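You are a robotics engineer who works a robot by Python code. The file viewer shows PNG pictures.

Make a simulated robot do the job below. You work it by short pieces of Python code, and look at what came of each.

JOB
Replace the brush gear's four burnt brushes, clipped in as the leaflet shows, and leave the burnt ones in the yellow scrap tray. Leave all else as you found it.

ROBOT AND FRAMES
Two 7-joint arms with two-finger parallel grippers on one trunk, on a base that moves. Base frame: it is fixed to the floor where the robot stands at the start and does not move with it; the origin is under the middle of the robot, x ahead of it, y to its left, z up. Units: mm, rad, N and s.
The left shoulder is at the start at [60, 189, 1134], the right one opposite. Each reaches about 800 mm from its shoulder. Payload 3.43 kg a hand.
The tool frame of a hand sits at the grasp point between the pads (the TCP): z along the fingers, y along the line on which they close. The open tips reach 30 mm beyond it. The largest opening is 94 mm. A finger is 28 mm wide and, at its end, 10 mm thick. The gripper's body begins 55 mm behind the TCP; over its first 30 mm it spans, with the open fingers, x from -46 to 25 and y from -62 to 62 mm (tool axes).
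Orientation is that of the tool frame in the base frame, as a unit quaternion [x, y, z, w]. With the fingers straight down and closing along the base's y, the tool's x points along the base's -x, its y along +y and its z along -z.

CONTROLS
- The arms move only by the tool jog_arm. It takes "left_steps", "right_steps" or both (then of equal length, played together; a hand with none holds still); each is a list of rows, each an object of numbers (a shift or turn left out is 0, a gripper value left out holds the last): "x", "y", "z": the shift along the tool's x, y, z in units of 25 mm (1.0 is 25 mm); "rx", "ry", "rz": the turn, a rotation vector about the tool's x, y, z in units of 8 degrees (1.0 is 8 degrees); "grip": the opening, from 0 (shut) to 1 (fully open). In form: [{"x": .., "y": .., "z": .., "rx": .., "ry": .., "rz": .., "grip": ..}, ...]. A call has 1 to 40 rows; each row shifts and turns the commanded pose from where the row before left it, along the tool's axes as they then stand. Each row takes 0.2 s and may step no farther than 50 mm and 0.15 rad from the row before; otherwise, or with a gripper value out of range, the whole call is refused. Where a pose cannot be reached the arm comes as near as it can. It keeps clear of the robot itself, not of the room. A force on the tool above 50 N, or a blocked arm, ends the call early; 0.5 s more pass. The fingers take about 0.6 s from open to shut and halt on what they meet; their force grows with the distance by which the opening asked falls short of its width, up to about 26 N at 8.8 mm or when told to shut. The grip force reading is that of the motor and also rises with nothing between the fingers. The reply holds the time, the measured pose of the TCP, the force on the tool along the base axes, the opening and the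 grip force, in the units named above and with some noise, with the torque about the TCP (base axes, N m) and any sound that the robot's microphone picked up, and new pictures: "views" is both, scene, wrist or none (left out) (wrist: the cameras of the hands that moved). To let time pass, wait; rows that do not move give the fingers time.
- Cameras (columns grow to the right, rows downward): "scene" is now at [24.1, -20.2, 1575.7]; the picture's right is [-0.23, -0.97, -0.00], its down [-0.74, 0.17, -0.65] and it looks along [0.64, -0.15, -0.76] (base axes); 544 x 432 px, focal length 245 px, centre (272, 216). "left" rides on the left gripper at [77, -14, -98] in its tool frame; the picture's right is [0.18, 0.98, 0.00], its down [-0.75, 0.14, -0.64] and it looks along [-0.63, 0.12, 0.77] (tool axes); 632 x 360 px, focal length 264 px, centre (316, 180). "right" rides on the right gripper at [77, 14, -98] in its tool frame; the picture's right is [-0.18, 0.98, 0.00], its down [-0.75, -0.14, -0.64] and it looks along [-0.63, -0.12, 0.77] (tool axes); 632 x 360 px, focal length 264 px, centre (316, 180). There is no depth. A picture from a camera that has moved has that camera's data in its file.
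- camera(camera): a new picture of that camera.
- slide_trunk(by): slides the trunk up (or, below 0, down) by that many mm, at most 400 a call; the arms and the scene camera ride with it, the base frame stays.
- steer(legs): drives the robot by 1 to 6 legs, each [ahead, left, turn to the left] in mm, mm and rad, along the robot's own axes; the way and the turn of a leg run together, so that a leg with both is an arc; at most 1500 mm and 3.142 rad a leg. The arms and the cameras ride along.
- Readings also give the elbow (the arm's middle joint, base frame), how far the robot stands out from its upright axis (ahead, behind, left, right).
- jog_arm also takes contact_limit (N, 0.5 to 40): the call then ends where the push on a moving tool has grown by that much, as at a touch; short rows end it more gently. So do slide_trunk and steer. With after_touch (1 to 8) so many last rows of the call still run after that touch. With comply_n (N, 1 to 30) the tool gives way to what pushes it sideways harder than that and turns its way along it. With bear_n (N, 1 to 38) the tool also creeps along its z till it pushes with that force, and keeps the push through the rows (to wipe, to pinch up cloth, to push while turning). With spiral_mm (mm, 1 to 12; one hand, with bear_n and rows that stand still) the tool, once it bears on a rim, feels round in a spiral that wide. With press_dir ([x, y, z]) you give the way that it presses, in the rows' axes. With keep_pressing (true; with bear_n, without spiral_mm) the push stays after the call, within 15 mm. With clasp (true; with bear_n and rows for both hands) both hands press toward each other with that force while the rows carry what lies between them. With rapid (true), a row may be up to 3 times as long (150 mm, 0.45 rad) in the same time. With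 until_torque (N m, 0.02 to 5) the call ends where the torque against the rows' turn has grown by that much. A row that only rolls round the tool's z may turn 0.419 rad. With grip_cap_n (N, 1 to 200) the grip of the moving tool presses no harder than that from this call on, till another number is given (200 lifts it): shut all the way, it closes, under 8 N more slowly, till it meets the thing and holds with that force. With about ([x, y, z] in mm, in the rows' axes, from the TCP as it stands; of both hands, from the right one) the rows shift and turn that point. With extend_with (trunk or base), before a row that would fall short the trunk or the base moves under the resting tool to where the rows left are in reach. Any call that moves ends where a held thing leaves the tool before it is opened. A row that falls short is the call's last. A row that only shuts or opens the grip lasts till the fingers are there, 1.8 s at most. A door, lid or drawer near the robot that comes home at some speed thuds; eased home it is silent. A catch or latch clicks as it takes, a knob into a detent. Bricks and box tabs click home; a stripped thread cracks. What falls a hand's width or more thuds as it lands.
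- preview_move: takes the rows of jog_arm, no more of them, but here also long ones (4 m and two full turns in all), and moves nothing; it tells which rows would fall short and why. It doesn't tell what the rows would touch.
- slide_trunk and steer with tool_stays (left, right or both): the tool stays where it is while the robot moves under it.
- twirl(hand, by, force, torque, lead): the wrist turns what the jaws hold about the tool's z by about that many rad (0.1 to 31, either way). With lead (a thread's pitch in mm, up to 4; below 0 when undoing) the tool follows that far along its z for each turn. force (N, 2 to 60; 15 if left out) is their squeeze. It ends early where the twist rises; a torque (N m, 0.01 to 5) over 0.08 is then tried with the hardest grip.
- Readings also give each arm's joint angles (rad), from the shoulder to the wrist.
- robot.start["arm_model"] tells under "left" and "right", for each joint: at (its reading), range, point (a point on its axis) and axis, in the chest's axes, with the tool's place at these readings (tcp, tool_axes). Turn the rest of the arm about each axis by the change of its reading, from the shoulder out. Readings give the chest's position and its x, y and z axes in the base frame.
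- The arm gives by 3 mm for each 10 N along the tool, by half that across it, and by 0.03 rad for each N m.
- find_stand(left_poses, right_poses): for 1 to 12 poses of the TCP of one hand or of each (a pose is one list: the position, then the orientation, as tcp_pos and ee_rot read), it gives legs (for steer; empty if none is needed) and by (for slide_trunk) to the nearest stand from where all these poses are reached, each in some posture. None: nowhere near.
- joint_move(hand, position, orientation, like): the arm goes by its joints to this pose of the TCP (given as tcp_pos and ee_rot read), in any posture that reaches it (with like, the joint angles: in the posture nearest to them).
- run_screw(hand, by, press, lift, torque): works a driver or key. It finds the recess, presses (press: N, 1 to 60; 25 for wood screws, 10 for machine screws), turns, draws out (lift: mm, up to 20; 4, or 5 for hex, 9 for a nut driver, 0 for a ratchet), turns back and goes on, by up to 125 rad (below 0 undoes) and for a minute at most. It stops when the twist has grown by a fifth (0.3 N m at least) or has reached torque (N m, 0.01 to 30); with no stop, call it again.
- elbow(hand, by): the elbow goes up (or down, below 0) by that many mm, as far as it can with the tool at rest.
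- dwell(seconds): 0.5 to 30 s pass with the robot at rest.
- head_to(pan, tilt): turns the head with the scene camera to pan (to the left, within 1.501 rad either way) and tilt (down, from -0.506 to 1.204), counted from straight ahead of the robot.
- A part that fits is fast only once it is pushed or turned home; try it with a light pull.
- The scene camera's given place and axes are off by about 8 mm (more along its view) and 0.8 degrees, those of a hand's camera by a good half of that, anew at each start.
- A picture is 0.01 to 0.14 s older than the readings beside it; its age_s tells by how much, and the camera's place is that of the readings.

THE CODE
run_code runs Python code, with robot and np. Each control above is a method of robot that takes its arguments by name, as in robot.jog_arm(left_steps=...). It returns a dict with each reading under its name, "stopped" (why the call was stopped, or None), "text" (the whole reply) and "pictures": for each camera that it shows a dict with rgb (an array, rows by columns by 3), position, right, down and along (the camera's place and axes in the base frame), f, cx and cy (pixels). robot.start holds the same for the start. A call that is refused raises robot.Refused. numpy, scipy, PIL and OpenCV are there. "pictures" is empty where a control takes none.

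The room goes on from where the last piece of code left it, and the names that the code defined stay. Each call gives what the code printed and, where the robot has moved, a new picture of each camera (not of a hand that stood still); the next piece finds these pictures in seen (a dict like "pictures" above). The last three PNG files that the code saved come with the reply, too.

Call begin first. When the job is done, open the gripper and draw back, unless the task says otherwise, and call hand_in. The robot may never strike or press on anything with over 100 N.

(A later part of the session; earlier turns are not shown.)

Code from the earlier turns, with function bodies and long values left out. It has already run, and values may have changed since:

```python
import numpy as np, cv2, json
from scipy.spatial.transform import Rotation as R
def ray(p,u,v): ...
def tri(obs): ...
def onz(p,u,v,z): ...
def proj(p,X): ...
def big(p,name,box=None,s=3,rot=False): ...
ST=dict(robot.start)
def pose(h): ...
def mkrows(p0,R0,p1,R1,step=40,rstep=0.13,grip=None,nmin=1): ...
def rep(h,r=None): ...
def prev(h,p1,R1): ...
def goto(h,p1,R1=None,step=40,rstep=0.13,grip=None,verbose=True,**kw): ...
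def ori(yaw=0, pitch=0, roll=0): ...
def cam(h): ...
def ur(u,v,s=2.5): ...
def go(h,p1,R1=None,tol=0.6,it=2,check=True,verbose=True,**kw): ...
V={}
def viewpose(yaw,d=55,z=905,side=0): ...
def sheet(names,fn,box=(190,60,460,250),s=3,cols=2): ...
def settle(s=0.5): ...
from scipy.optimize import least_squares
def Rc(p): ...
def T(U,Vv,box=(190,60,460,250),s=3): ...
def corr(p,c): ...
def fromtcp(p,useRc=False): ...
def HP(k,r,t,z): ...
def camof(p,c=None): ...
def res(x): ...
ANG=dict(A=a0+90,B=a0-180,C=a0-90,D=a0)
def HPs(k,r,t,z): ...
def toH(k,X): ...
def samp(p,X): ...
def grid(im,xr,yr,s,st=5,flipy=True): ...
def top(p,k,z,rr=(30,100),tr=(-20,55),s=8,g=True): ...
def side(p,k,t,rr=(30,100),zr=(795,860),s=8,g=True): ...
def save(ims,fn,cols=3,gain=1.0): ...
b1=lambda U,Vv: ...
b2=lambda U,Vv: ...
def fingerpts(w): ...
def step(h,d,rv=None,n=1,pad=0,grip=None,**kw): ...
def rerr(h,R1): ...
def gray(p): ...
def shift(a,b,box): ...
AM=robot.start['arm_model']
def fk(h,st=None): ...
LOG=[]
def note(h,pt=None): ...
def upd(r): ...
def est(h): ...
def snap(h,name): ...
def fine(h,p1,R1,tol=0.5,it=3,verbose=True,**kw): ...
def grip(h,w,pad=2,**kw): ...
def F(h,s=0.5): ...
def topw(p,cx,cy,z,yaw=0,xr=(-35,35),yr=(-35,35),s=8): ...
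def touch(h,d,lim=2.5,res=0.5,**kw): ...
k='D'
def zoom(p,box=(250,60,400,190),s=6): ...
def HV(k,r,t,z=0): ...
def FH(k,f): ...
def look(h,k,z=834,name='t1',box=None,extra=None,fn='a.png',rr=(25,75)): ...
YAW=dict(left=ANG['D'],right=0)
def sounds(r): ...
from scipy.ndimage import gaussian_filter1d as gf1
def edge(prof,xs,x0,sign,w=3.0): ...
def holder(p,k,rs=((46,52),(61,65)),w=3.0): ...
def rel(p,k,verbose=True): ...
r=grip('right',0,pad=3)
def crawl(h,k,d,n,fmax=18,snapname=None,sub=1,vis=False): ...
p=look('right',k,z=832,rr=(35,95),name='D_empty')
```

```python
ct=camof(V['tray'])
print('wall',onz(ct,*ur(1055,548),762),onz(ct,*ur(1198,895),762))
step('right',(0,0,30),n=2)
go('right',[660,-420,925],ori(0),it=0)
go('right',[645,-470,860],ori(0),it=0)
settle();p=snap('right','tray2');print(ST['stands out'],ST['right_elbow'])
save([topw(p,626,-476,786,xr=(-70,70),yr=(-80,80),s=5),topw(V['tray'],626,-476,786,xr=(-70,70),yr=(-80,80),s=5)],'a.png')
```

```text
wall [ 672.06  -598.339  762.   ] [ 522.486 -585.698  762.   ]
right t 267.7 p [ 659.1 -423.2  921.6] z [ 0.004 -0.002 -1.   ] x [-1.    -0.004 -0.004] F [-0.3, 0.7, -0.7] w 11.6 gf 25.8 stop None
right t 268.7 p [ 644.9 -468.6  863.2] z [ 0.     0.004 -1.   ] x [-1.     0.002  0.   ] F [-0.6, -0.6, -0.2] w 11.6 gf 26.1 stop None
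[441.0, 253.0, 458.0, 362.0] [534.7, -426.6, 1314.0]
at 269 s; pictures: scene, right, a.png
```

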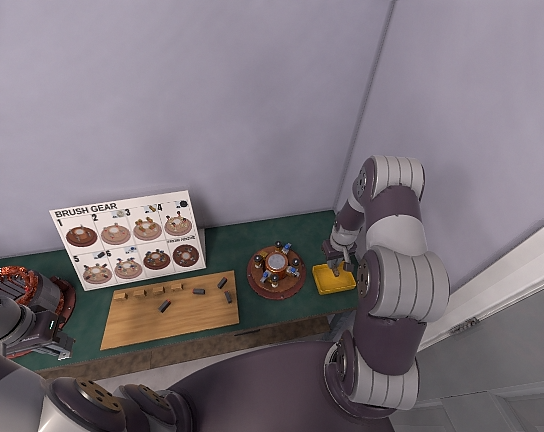

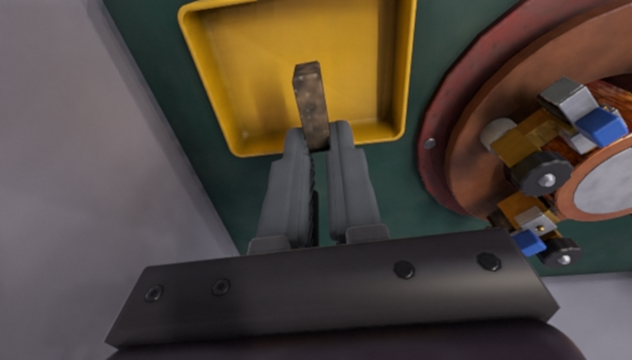

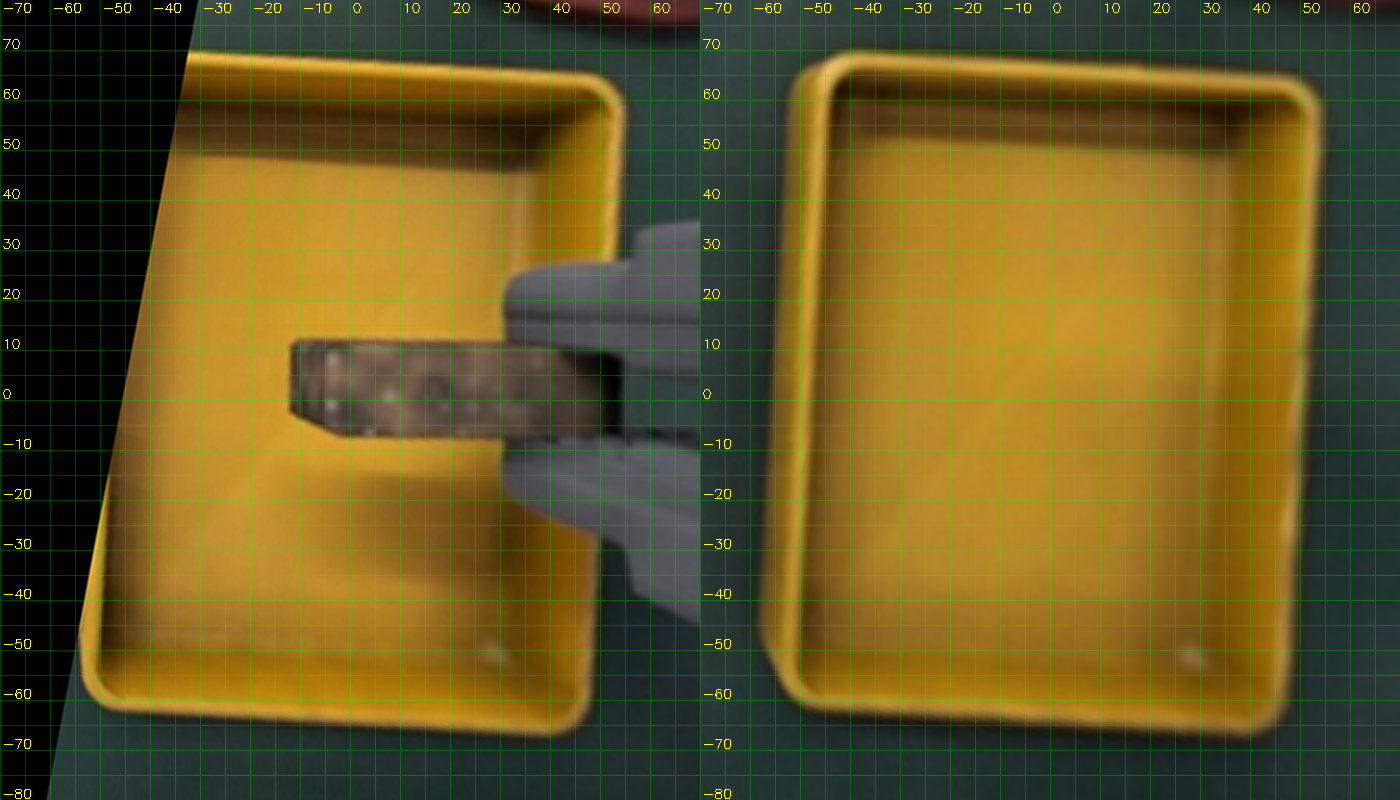

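```python
SLOTS=[(629,-496),(652,-478),(629,-453),(652,-436)]
def dump(i,zt=812):
    x_,y_=SLOTS[i]
    go('right',[x_,y_,850],ori(0),it=0);go('right',[x_,y_,zt],ori(0),it=0,step=15);fine('right',[x_,y_,zt],ori(0),tol=1.2,it=1)
    r=touch('right',(0,0,-20),lim=2.5,res=1.0)
    r=grip('right',16.5,pad=2);sounds(r)
    r=step('right',(0,0,30),n=6);sounds(r);r=step('right',(0,0,60),n=3);sounds(r)
    settle();p=snap('right','tray%d'%i)
dump(0)
big(V['tray0'],'b.png',box=(170,0,470,200),s=4,rot=True)
go('right',[690,-330,930],ori(20),it=0)
go('right',HP(k,70,0,885),ori(ANG[k]),it=0)
p=look('right',k,z=832,rr=(35,95),name='D_empty');rel(p,k)
```

```text
right t 270.4 p [ 628.6 -496.1  851.2] z [-0.002  0.004 -1.   ] x [-1.     0.002  0.002] F [-0.3, 0.2, -0.5] w 11.6 gf 26.1 stop None
right t 272.2 p [ 630.9 -494.3  813.7] z [ 0.004 -0.006 -1.   ] x [-1.    -0.    -0.004] F [-1.1, -1.0, -0.6] w 11.6 gf 25.9 stop None
right fine err [ 0.416 -0.86  -0.704] [-6. -4.  0.] F [-0.5, -0.6, 0.3] w 11.6
right touch True est [ 628.812 -496.404  801.62 ] tcp [ 629.1 -496.   801.8] F [-0.2  0.1 -0.7]
right t 281.6 p [ 687.8 -328.4  927.6] z [ 0.002  0.    -1.   ] x [-0.94  -0.341 -0.002] F [0.4, 0.2, 0.1] w 16.5 gf 0.1 stop None
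right t 283.7 p [ 752.9 -241.9  887.7] z [-0.005  0.002 -1.   ] x [-0.747 -0.665  0.002] F [1.0, -0.4, 1.2] w 16.5 gf 0.1 stop None
right D tcp(r,t,z) [ 66.5   -3.19 886.4 ] rot [1.2 2.6 0.2] F(r,t,z) [-0.4  0.3  0.1] Tq [0.028 0.002 0.01 ] w 16.5 gf 0.1
   edges [ 45.2  69.2 -11.    7.2] size 24.0 18.2 -> rel [ 64.    -1.29 886.4 ]
at 284 s; pictures: scene, right, b.png, a.png
```

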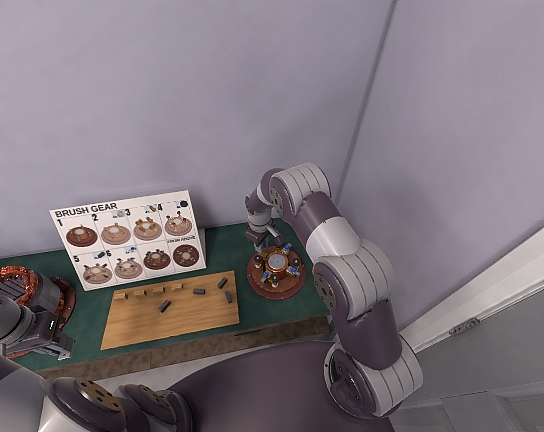

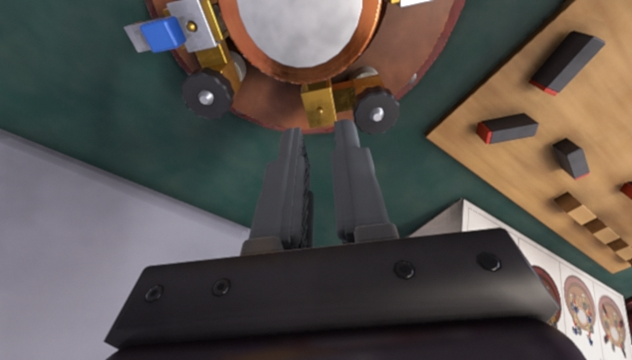

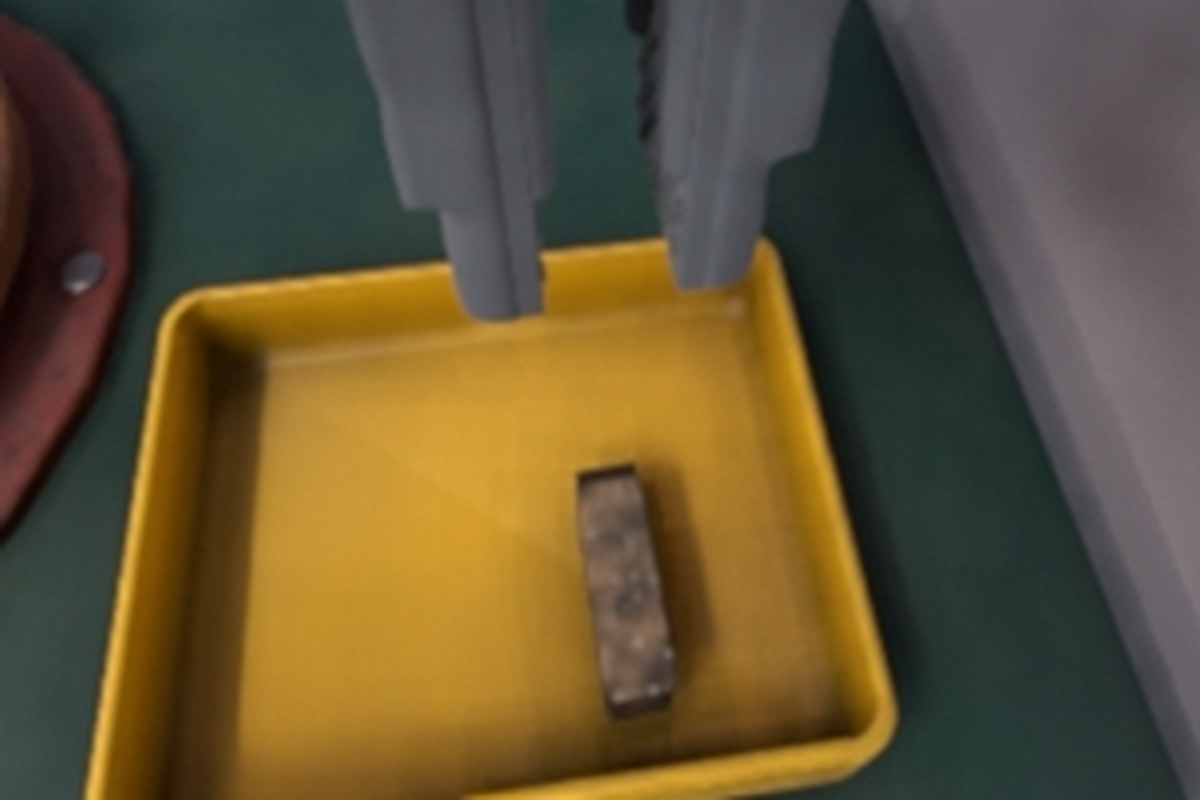

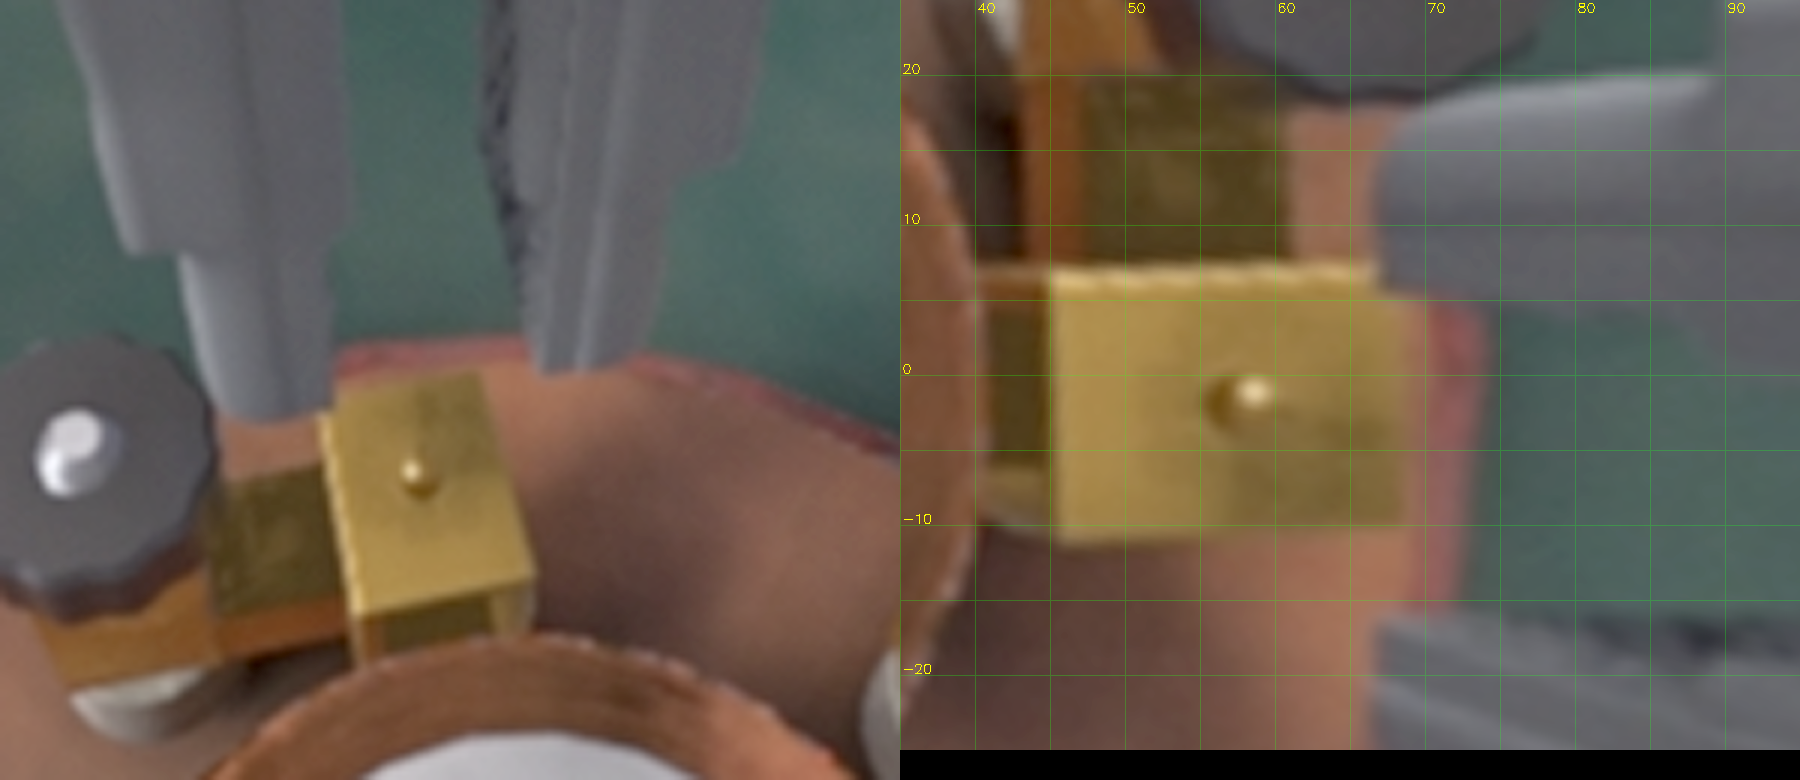

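```python
grip('right',0)
go('right',HP(k,76,-2,870),ori(ANG[k]),it=0,step=15)
touch('right',(0,0,-12),lim=2,res=0.4)
step('right',(0,0,3));touch('right',(0,0,-6),lim=2,res=0.3)
step('right',(0,0,60),n=3)
def brushpose(p,end,yaw,z=787.5,show='a.png'):
    # rectify about the red end; x along heading (nose at -40)
    a=np.radians(yaw);s=10;xs=np.arange(-50,15,1/s);ys=np.arange(-16,16,1/s);r,t=np.meshgrid(xs,ys)
    X=np.stack([end[0]+r*np.cos(a)-t*np.sin(a),end[1]+r*np.sin(a)+t*np.cos(a),z+0*r],-1)
    im=samp(p,X)
    if show: save([grid(cv2.resize(im[::-1],None,fx=2,fy=2),(-50,15),(-16,16),20,st=2.5)],show,gain=1.5)
    return im
BR={3:([708.3,-98.0],-44),2:([690,14.7],73),1:([673.5,96],-44),4:([659,-96],13)}
def hoverb(i,z=850):
    e,yw=BR[i];a=np.radians(yw);hd=np.array([np.cos(a),np.sin(a)])
    go('right',[*(np.array(e)+2*hd),z],ori(yw),it=0,grip=26/94);fine('right',[*(np.array(e)+2*hd),z],ori(yw),tol=1.2,it=1)
    settle();p=snap('right','hb');brushpose(p,e,yw);big(p,'b.png',box=(170,0,470,200),s=4,rot=True);return p
go('right',[700,-120,920],ori(-20),it=0)
hoverb(3,835);
```

```text
right t 286.0 p [ 761.6 -232.1  867.7] z [ 0.001  0.003 -1.   ] x [-0.745 -0.667 -0.003] F [-0.4, 0.4, -0.9] w 0.1 gf 20.1 stop None
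right touch True est [ 763.255 -233.772  859.785] tcp [ 763.7 -233.   862.3] F [0.1 0.2 0.8]
right touch True est [ 764.892 -233.289  860.82 ] tcp [ 763.5 -232.1  862.2] F [-0.9  0.8 -0.5]
right t 298.4 p [ 699.  -116.3  918.4] z [ 0.004  0.001 -1.   ] x [-0.94   0.341 -0.004] F [-0.6, 0.8, -0.4] w 0.1 gf 20.2 stop None
right t 299.8 p [ 709.4 -103.7  835.4] z [-0.002  0.001 -1.   ] x [-0.716  0.698  0.002] F [0.6, -0.5, -0.6] w 26.1 gf 0.1 stop None
right fine err [-0.614 -0.147 -0.868] [-1.461  7.06   3.59 ] F [0.1, -0.2, -0.2] w 26.1
at 301 s; pictures: scene, right, a.png, b.png
```

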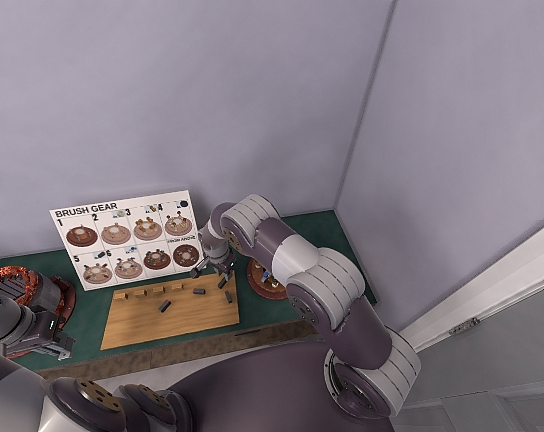

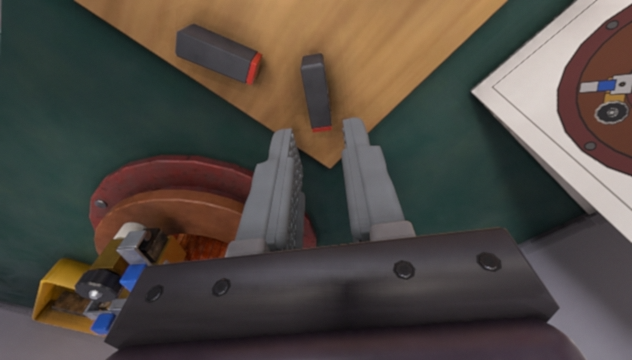

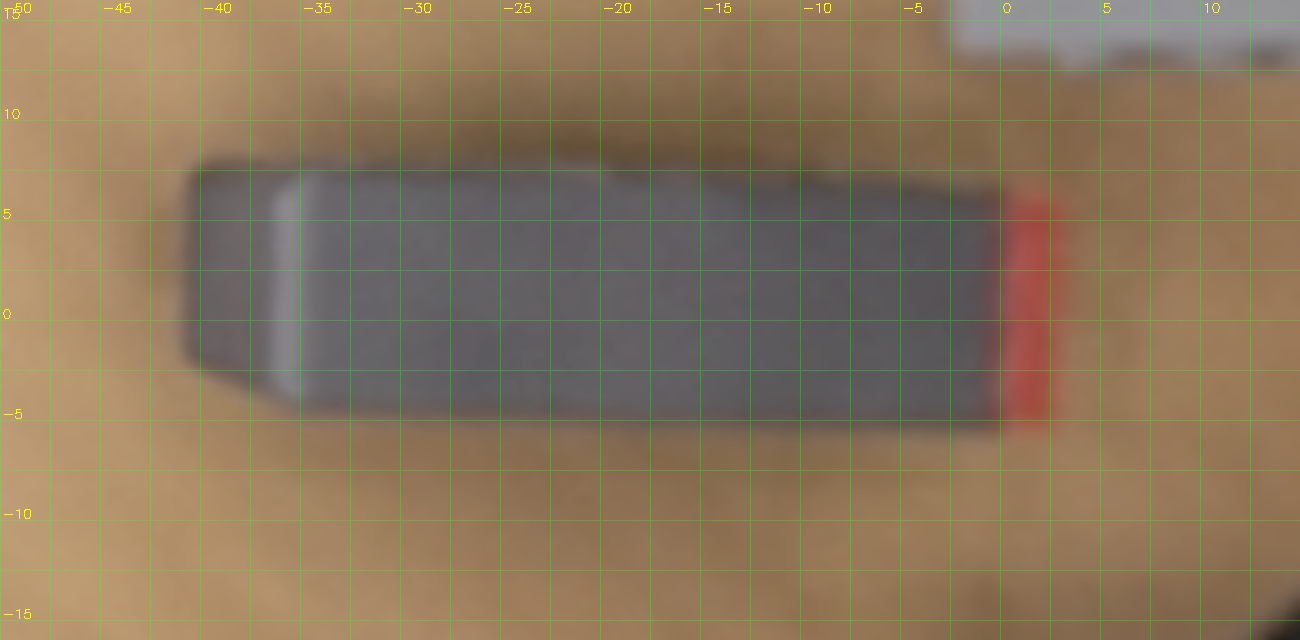

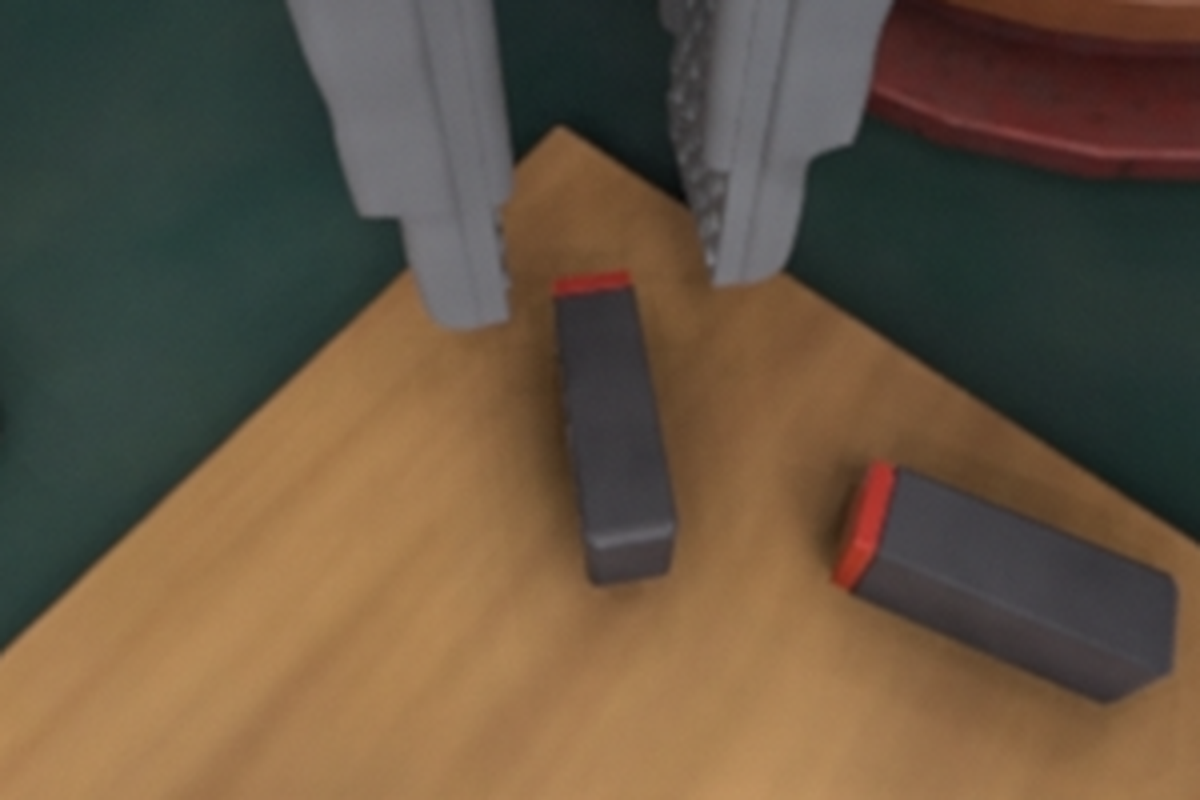

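```python
def gather(h):
    D=[];last=None
    for st in LOG:
        if np.linalg.norm(st[h+'_contact_force'])>2.5:continue
        p=np.array(st[h+'_tcp_pos'])
        if last is not None and np.linalg.norm(p-last)<0.45:continue
        last=p;D.append(st)
    return D
def fkv(h,par,q,chp,chR):
    m=AM[h];n=len(q);Rt=R.identity(n);t=np.zeros((n,3))
    for i in range(7):
        ax=np.array(m['axis'][i])+par[6*i+3:6*i+6]*1e-3;ax/=np.linalg.norm(ax)
        Ri=R.from_rotvec(np.outer(q[:,i]-m['at'][i],ax));pi=np.array(m['point'][i])+par[6*i:6*i+3]
        t=t+Rt.apply(pi-Ri.apply(pi));Rt=Rt*Ri
    p=Rt.apply(np.array(m['tcp'])+par[42:45])+t;Q=Rt*R.from_matrix(np.array(m['tool_axes']).T)*R.from_rotvec(par[45:48]*1e-3)
    return chR.apply(p)+chp+par[48:51],chR*Q
def pack(h,D):
    return (np.array([s[h+'_joint angles'] for s in D]),np.array([s['chest position'] for s in D]),R.from_matrix(np.array([np.array(s['chest axes']).T for s in D])))
KP={}
def fitk(h,verbose=True):
    D=gather(h);a=pack(h,D);P=np.array([s[h+'_tcp_pos'] for s in D]);Q=R.from_quat([s[h+'_ee_rot'] for s in D])
    def res(par):
        p,Qf=fkv(h,par,*a)
        return np.concatenate([((p-P)/0.7).ravel(),((Qf*Q.inv()).as_rotvec()/0.0015).ravel(),par/2.5])
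    s=least_squares(res,KP.get(h,np.zeros(51)));KP[h]=s.x
    e=s.fun[:3*len(D)].reshape(-1,3)*0.7
    if verbose:print(h,len(D),'pos sd',e.std(0),'rot sd',(s.fun[3*len(D):6*len(D)]*1.5).std(),'autocorr',[round(np.corrcoef(e[1:,i],e[:-1,i])[0,1],2) for i in range(3)])
    return D,e
for h in ('left','right'):D,e=fitk(h)
for s_,ee in list(zip(D,e))[-45:]:print(s_['t'],s_['right_tcp_pos'],ee.round(1),s_['right_joint angles'][:4],s_['chest position'])
```

```text
left 53 pos sd [0.733 0.633 0.615] rot sd 1.3022412684343694 autocorr [np.float64(-0.17), np.float64(0.19), np.float64(-0.2)]
right 75 pos sd [0.878 0.91  1.019] rot sd 1.4162164364816716 autocorr [np.float64(0.19), np.float64(0.44), np.float64(0.28)]
201.7 [597.2, -443.5, 959.7] [0.9 0.6 0. ] [0.337, 0.155, 0.541, 2.005] [256.2, -152.5, 1138.8]
203.1 [561.4, -469.6, 996.6] [ 0.7  0.2 -0.4] [0.471, 0.016, 0.499, 2.101] [256.3, -152.8, 1138.8]
205.6 [563.3, -470.0, 997.3] [-0.6 -0.7 -0.6] [0.473, 0.023, 0.51, 2.096] [256.8, -153.2, 1143.5]
208.0 [561.8, -470.7, 995.6] [-0.2 -0.5  1. ] [0.473, 0.0, 0.504, 2.096] [256.4, -154.2, 1135.9]
216.5 [561.9, -470.2, 995.7] [ 0.  -1.1  1.5] [0.473, -0.002, 0.504, 2.096] [256.5, -154.2, 1135.9]
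232.1 [561.8, -470.9, 997.5] [-0.3 -0.1 -0.9] [0.473, 0.002, 0.504, 2.094] [256.2, -153.8, 1135.9]
234.6 [562.1, -468.3, 997.1] [-0.  -2.3  0.8] [0.473, -0.002, 0.511, 2.091] [256.5, -153.3, 1137.1]
236.1 [690.2, -331.2, 961.5] [ 0.4 -1.  -0.5] [-0.031, 0.342, 0.468, 1.728] [257.6, -152.5, 1136.0]
237.6 [763.5, -227.7, 898.4] [0.4 0.9 0.4] [-0.257, 0.731, 0.387, 1.34] [257.1, -152.5, 1136.0]
238.2 [765.1, -229.5, 876.4] [-0.4  0.1 -0.9] [-0.25, 0.78, 0.4, 1.318] [257.9, -152.4, 1136.0]
238.4 [764.6, -229.3, 876.9] [ 0.1  0.2 -0.2] [-0.25, 0.778, 0.4, 1.318] [257.3, -152.2, 1136.0]
238.9 [764.5, -231.0, 874.2] [ 0.4 -0.  -0.3] [-0.246, 0.784, 0.401, 1.316] [257.6, -152.3, 1136.0]
239.4 [764.2, -228.6, 875.1] [ 0.3 -0.2  0.3] [-0.251, 0.78, 0.401, 1.318] [257.5, -152.2, 1136.0]
243.9 [763.7, -227.8, 854.8] [1.4 1.  0. ] [-0.255, 0.831, 0.408, 1.288] [257.6, -152.3, 1135.9]
247.3 [764.6, -226.9, 846.1] [-0.5  0.8 -0.3] [-0.257, 0.85, 0.414, 1.278] [257.6, -152.3, 1135.9]
248.3 [767.2, -228.9, 845.5] [-0.9 -0.7 -0.1] [-0.248, 0.857, 0.41, 1.271] [257.4, -152.2, 1136.0]
250.0 [767.0, -228.7, 845.1] [-1.  -0.4 -0.3] [-0.25, 0.859, 0.41, 1.269] [257.5, -152.2, 1136.0]
255.0 [771.6, -222.9, 845.7] [ 2.3  0.1 -0.3] [-0.257, 0.881, 0.393, 1.237] [257.2, -152.3, 1135.0]
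260.5 [788.5, -208.1, 844.8] [-1.  -0.   1.2] [-0.279, 0.946, 0.353, 1.157] [257.1, -152.2, 1137.6]
261.6 [789.4, -206.2, 845.8] [ 0.1 -0.3  0.4] [-0.281, 0.956, 0.346, 1.145] [257.0, -152.2, 1137.7]
262.8 [795.5, -201.0, 844.7] [ 0.6 -1.1  1.9] [-0.286, 0.983, 0.326, 1.112] [257.1, -152.1, 1137.7]
263.9 [798.5, -201.9, 894.6] [-0.9 -0.8  1.9] [-0.284, 0.88, 0.305, 1.157] [256.8, -152.2, 1137.6]
264.7 [757.3, -234.5, 893.8] [-0.1 -1.   0.7] [-0.241, 0.719, 0.408, 1.36] [256.8, -152.4, 1137.6]
266.0 [757.0, -234.5, 924.9] [-0.1 -0.1  1.9] [-0.243, 0.653, 0.387, 1.386] [256.7, -152.3, 1137.6]
267.7 [659.1, -423.2, 921.6] [ 0.3  1.4 -0.1] [0.225, 0.349, 0.564, 1.777] [257.5, -151.5, 1136.6]
268.7 [644.9, -468.6, 863.2] [ 1.1  1.5 -0.9] [0.361, 0.499, 0.625, 1.696] [257.2, -151.5, 1136.6]
269.2 [644.7, -468.6, 861.2] [1.6 0.3 0.9] [0.363, 0.499, 0.625, 1.696] [257.4, -151.9, 1136.6]
270.4 [628.6, -496.1, 851.2] [-0.1  1.5  0. ] [0.45, 0.518, 0.641, 1.693] [255.9, -152.0, 1136.4]
272.2 [630.9, -494.3, 813.7] [-1.2  0.3 -0.4] [0.443, 0.623, 0.672, 1.627] [255.9, -151.9, 1136.4]
272.7 [629.4, -496.6, 811.3] [0.4 0.4 0.1] [0.449, 0.63, 0.672, 1.621] [256.0, -152.0, 1136.4]
275.8 [629.0, -496.0, 801.8] [ 0.1  0.1 -0.3] [0.449, 0.658, 0.679, 1.602] [256.0, -151.9, 1136.3]
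278.6 [629.7, -497.1, 830.6] [0.7 0.1 1.3] [0.45, 0.572, 0.658, 1.656] [255.8, -151.8, 1136.4]
279.6 [632.1, -496.3, 894.1] [-0.2  1.3 -0.8] [0.443, 0.412, 0.6, 1.745] [255.6, -151.7, 1136.3]
280.1 [632.4, -496.5, 893.8] [-0.4  1.4 -0.7] [0.443, 0.414, 0.599, 1.744] [255.8, -151.8, 1136.4]
281.6 [687.8, -328.4, 927.6] [-1.2  0.9  1.2] [-0.042, 0.387, 0.531, 1.705] [255.9, -151.6, 1136.4]
283.7 [752.9, -241.9, 887.7] [ 1.9 -0.3 -1.5] [-0.23, 0.707, 0.436, 1.368] [258.0, -153.4, 1135.1]
286.0 [761.6, -232.1, 867.7] [ 1.4 -1.2 -1.4] [-0.244, 0.78, 0.429, 1.309] [258.4, -153.3, 1135.1]
290.7 [763.5, -233.0, 862.2] [-0.4 -0.7 -3. ] [-0.243, 0.798, 0.431, 1.299] [258.1, -153.4, 1135.0]
291.8 [765.6, -231.1, 864.2] [-1.  -2.3 -2.5] [-0.243, 0.796, 0.428, 1.297] [258.1, -153.4, 1135.1]
294.7 [763.4, -232.1, 862.1] [ 1.4 -1.2 -1.9] [-0.243, 0.799, 0.429, 1.295] [258.1, -153.4, 1135.0]
296.3 [764.9, -233.2, 921.4] [ 0.1 -0.8 -0.5] [-0.241, 0.672, 0.393, 1.349] [258.1, -153.4, 1135.0]
298.4 [699.0, -116.3, 918.4] [-1.3 -1.1  1.1] [-0.536, 0.616, 0.433, 1.421] [255.9, -151.6, 1136.9]
299.8 [709.4, -103.7, 835.4] [0.9 0.1 0.9] [-0.548, 0.859, 0.445, 1.255] [255.9, -151.9, 1136.9]
300.5 [709.7, -99.7, 834.7] [-0.5  0.4 -0.4] [-0.557, 0.871, 0.44, 1.244] [256.0, -151.6, 1136.9]
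301.0 [710.0, -98.9, 833.7] [-0.5 -0.4  0.5] [-0.557, 0.873, 0.438, 1.243] [256.1, -151.7, 1136.9]
at 301 s; pictures: none, as the robot has not moved
```

```python
def fk(h,st=None):
    st=ST if st is None else st
    p,Q=fkv(h,KP[h],*pack(h,[st]));return p[0],Q[0]
BI={'left':[],'right':[]}
def note(h,pt=None):
    f,Qf=fk(h);p,Q=pose(h);src=0
    if pt is not None:p=pt;src=1
    for e in BI[h][::-1]:
        if e[4]==src:
            if np.linalg.norm(p-e[5])<0.35:return
            break
    BI[h].append((f,Qf,p-f,np.array(ST['chest position']),src,p))
def est(h):
    f,Qf=fk(h);p,Q=pose(h);ch=np.array(ST['chest position']);num=0.5*(p-f);den=0.5
    for j,e in enumerate(BI[h][::-1][:24]):
        if abs(e[3][2]-ch[2])>0.45 or np.linalg.norm(e[3]-ch)>1.2:break
        w=np.exp(-0.5*(np.linalg.norm(e[0]-f)/120)**2)*(0.7 if e[4] else 1)
        num=num+w*e[2];den+=w
    return f+num/den
def brushfit(p,end,yaw):
    im=brushpose(p,end,yaw,show=None).astype(float);xs=np.arange(-50,15,.1);ys=np.arange(-16,16,.1)
    W=im[...,0]-im[...,2]   # wood is orange, brush grey
    lo=[]
    for x0 in(-30,-22,-14,-6):
        pr=W[:,np.abs(xs-x0)<3].mean(1);lo.append([x0,edge(pr,ys,-6,-1,5),edge(pr,ys,6,1,5)])
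    lo=np.array(lo);sl,ic=np.polyfit(lo[:,0],lo[:,1],1)
    red=(im[...,0]-im[...,1])[np.abs(ys-ic-6)<4].mean(0);i=np.argmax(red);xe=edge(red,xs,xs[i]+1.3,-1,2)
    a=np.radians(yaw);c=ic+6+sl*xe
    e=np.array(end)+xe*np.array([np.cos(a),np.sin(a)])+c*np.array([-np.sin(a),np.cos(a)])
    print('  brushfit',lo[:,1:].round(1).tolist(),'end x',round(xe,1),'->',e,yaw+np.degrees(np.arctan(sl)))
    return e,yaw+np.degrees(np.arctan(sl))
settle();p=snap('right','hb')
e,yw=brushfit(p,*BR[3])
def hdv(yw):a=np.radians(yw);return np.array([np.cos(a),np.sin(a)])
tg=np.array([*(e+2*hdv(yw)),822]);go('right',tg,ori(yw),it=0,step=10);fine('right',tg,ori(yw),tol=0.8,it=1)
r=step('right',(0,0,802-est('right')[2]),n=10,contact_limit=3);sounds(r)
settle();p=snap('right','hb');print(p['tcp'],rerr('right',ori(yw)),'want',tg)
brushpose(p,e,yw);big(p,'b.png',box=(170,0,470,200),s=4,rot=True)
```

```text
brushfit [[-4.6, 8.0], [-4.9, 8.0], [-5.1, 7.6], [-5.3, 7.2]] end x 2.9 -> [710.681 -99.709] -45.6468000332495
right t 302.2 p [ 712.7 -101.1  822.9] z [-0.006 -0.004 -1.   ] x [-0.704  0.711  0.001] F [-0.4, -0.2, 0.2] w 26.1 gf 0.0 stop None
right fine err [-1.324 -0.067  0.55 ] [ 0.292 -4.464 -2.59 ] F [-0.4, 0.0, 0.0] w 26.1
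[ 710.366 -100.438  801.961] [ 0.292 -4.464 -2.59 ] want [ 712.079 -101.14   822.   ]
at 306 s; pictures: scene, right, a.png, b.png
```

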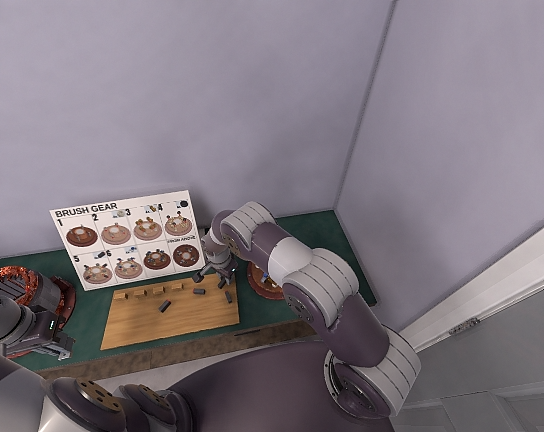

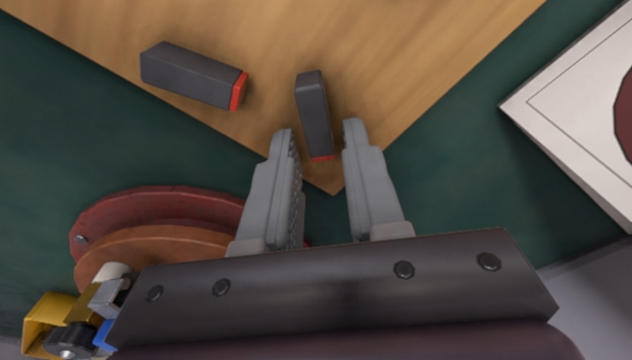

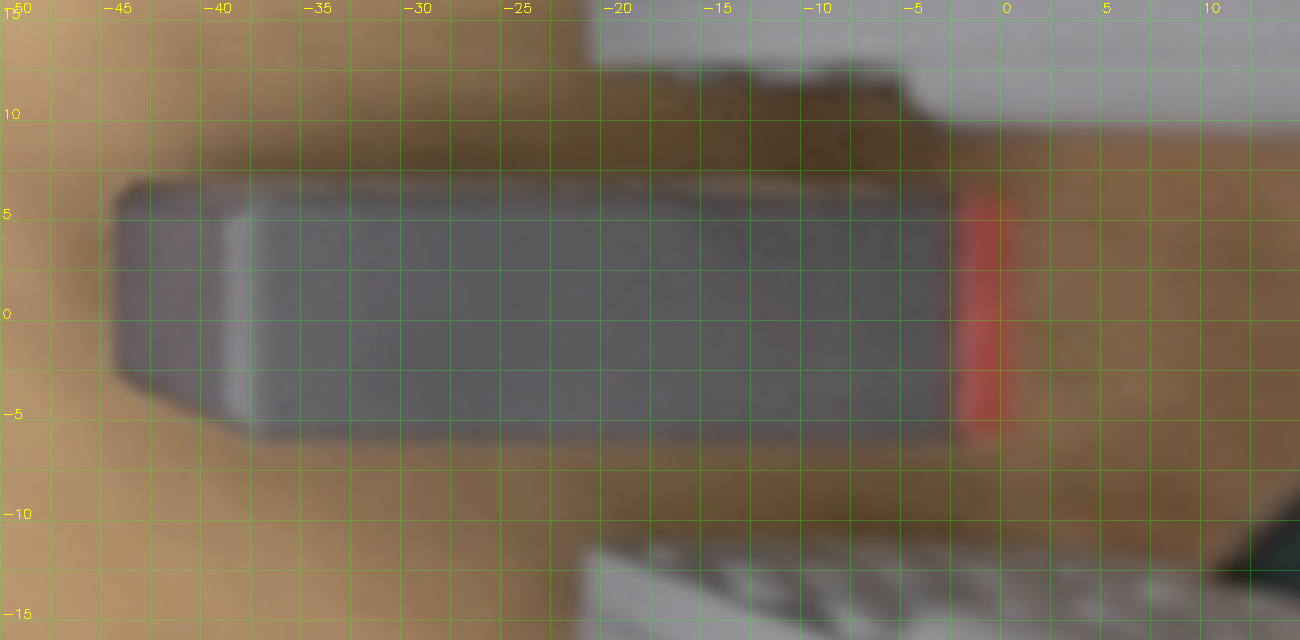

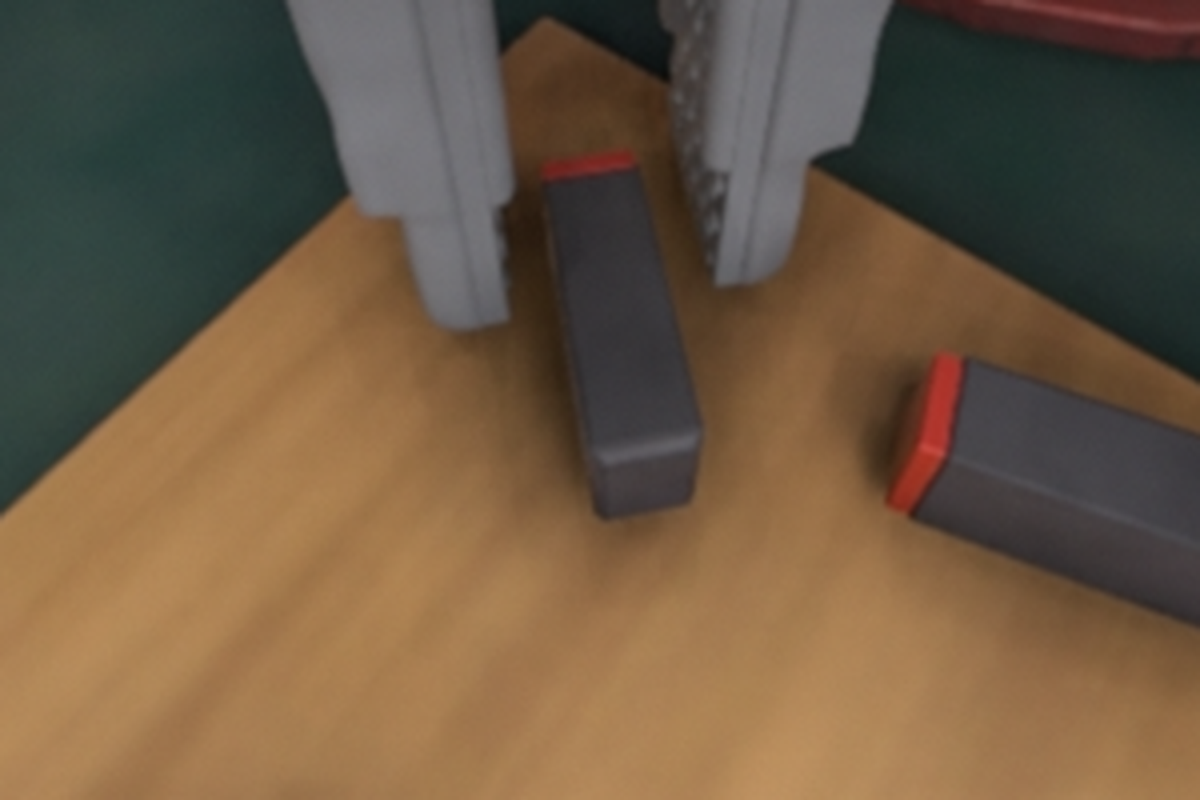

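```python
step('right',[*(2.2*hdv(yw)+0.5*hdv(yw+90)),0])
r=grip('right',13,pad=1);r=grip('right',0,pad=3);sounds(r)
print(F('right'),ST['right_grip_width'],est('right'));p=snap('right','g0');ZG=p['tcp'][2]
step('right',(0,0,10),n=4);step('right',(0,0,40),n=2)
settle();p=snap('right','g1')
def toolview(p,zt,xr=(-15,55),yr=(-15,15),s=15):
    # plane tool z = zt; picture: left = tool +x (nose), up = tool +y
    xs=np.arange(xr[1],xr[0],-1/s);ys=np.arange(yr[1],yr[0],-1/s);a,b=np.meshgrid(xs,ys)
    X=np.stack([a,b,zt+0*a],-1)
    X=p['tcp']+X@p['R'].as_matrix().T
    return grid(samp(p,X),(-xr[1],-xr[0]),yr,s,st=2.5)
print(ZG,ST['right_grip_width'])
save([toolview(V['g0'],ZG-787.5),toolview(V['g1'],ZG-787.5),toolview(V['D_oldout'],844.7-829)],'a.png',cols=1,gain=1.5)
```

```text
[-1.3  0.   0.3] 11.5 [ 713.275 -102.256  802.674]
802.6220133143412 11.5
at 311 s; pictures: scene, right, a.png
```

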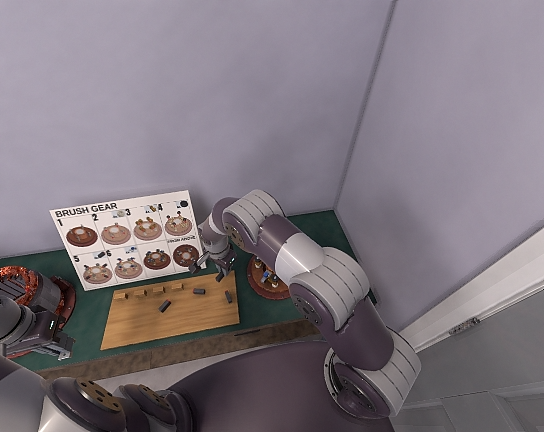

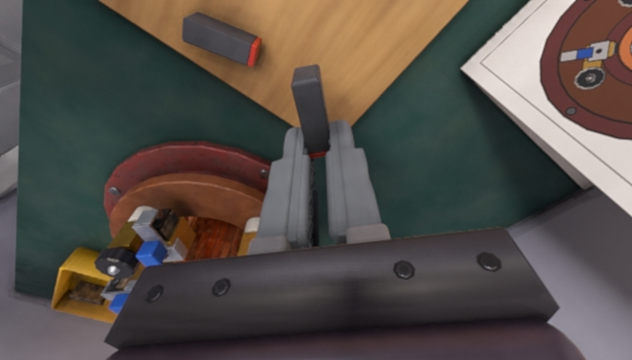

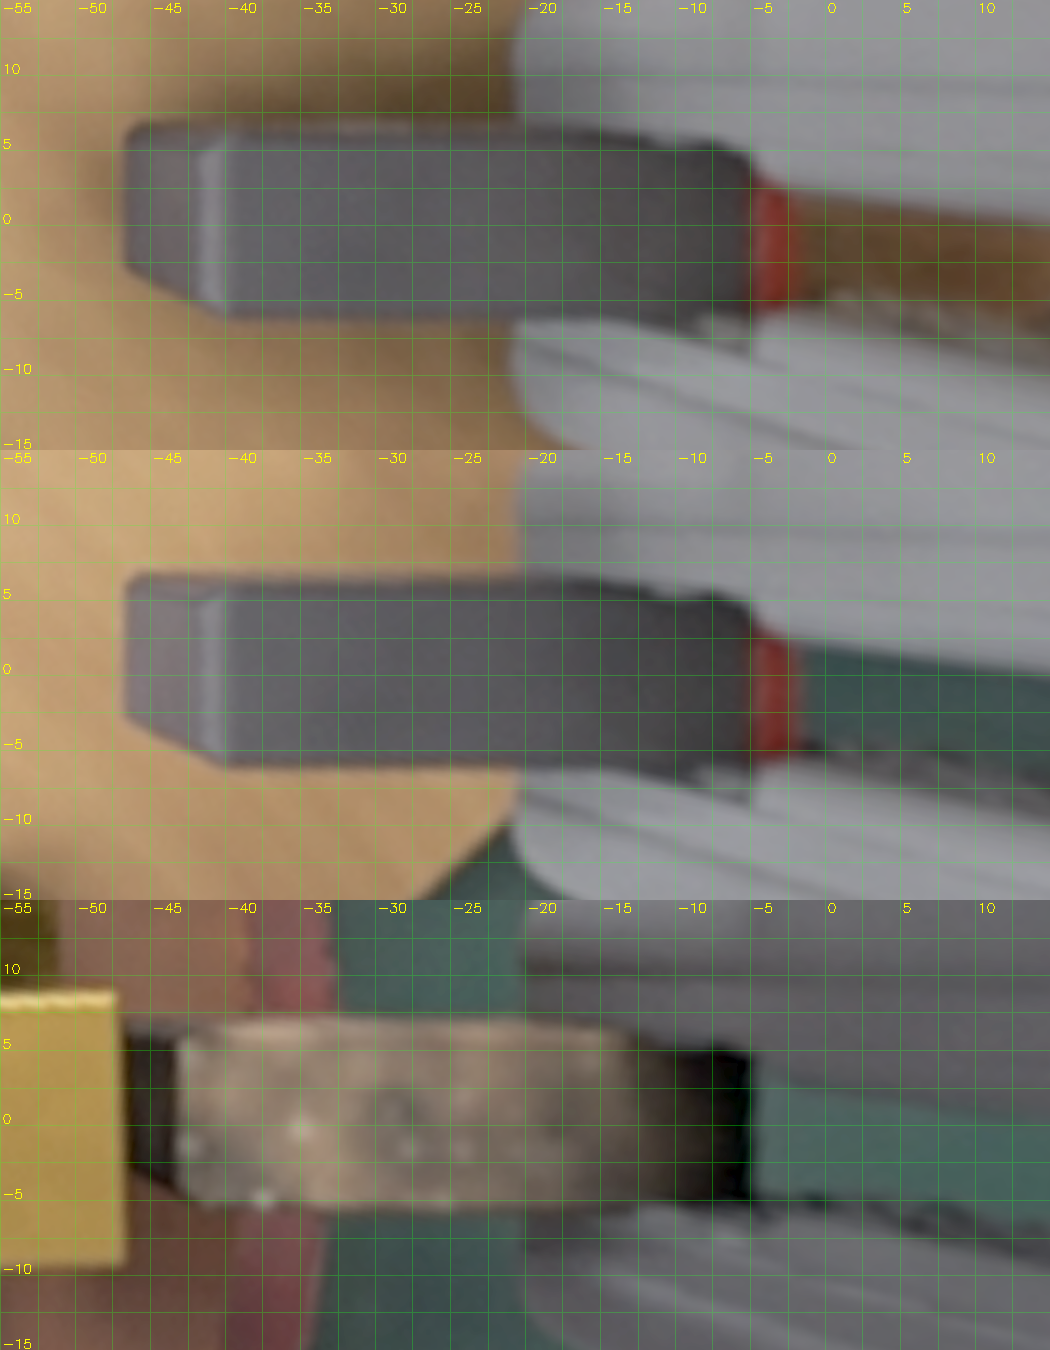

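```python
def mouth(p,k,verbose=True):
    s=10;rr=np.arange(40,78,1/s);tt=np.arange(-16,16,1/s);r,t=np.meshgrid(rr,tt)
    im=samp(p,HPs(k,r,t,832)).astype(float);Yb=im[...,1]-0.6*im[...,2]
    E=[]
    for r0 in(51,54,57,60,63):
        pt=Yb[:,np.abs(rr-r0)<1.5].mean(1);E.append([r0,edge(pt,tt,-9,1,4),edge(pt,tt,9,-1,4)])
    E=np.array(E);sl,ic=np.polyfit(E[:,0],E[:,1:].mean(1),1)
    pr=Yb[np.abs(tt-(ic+sl*66))<6].mean(0);ro=edge(pr,rr,67,-1,4)
    M=HP(k,ro,ic+sl*ro,832);Mt=p['R'].inv().apply(M-p['tcp'])
    hy=p['R'].inv().apply(HV(k,1,sl));ang=np.degrees(np.arctan2(hy[1],-hy[0]))
    if verbose:print('   mouth r,t',round(ro,1),round(ic+sl*ro,2),'w',(E[:,2]-E[:,1]).round(1),'holder yaw',round(np.degrees(sl),1),'| in tool x,y',Mt[:2].round(2),'rel yaw',round(ang,1))
    return Mt,ang
YAW['right']=ANG[k]+1.0
go('right',[740,-150,900],ori(10),it=0)
ZI=ZG+41.7
go('right',HP(k,122,1.4,880),ori(YAW['right']),it=0)
go('right',HP(k,120,1.4,ZI),ori(YAW['right']),it=0,step=10);fine('right',HP(k,119,1.4,ZI),ori(YAW['right']),tol=0.8,it=1)
step('right',HV(k,-5,0),n=3)
p=look('right',k,z=832,rr=(40,95));mouth(p,k);print(ZI)
```

```text
right t 313.1 p [ 742.  -148.6  898.9] z [ 0.    -0.002 -1.   ] x [-0.985 -0.175  0.   ] F [0.1, 0.0, -0.7] w 11.5 gf 26.2 stop None
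right t 314.7 p [ 790.8 -202.8  880.5] z [ 0.003  0.003 -1.   ] x [-0.737 -0.676 -0.004] F [-1.1, -0.7, -0.5] w 11.5 gf 25.1 stop None
right t 315.9 p [ 792.9 -203.6  843. ] z [ 0.002  0.005 -1.   ] x [-0.735 -0.678 -0.005] F [-0.7, 0.5, -0.2] w 11.5 gf 25.9 stop None
right fine err [ 0.067  0.232 -0.326] [-4.453  0.407 -2.022] F [0.0, -0.4, -0.2] w 11.5
right D tcp(r,t,z) [114.32   1.05 845.71] rot [-4.5  0.4 -2. ] F(r,t,z) [ 0.2 -0.1 -0.2] Tq [0.005 0.036 0.   ] w 11.5 gf 26.4
   mouth r,t 68.7 -0.32 w [17.8 17.8 17.9 17.8 17.8] holder yaw 1.9 | in tool x,y [45.58 -0.57] rel yaw 1.0
844.3220133143412
at 318 s; pictures: scene, right, a.png
```

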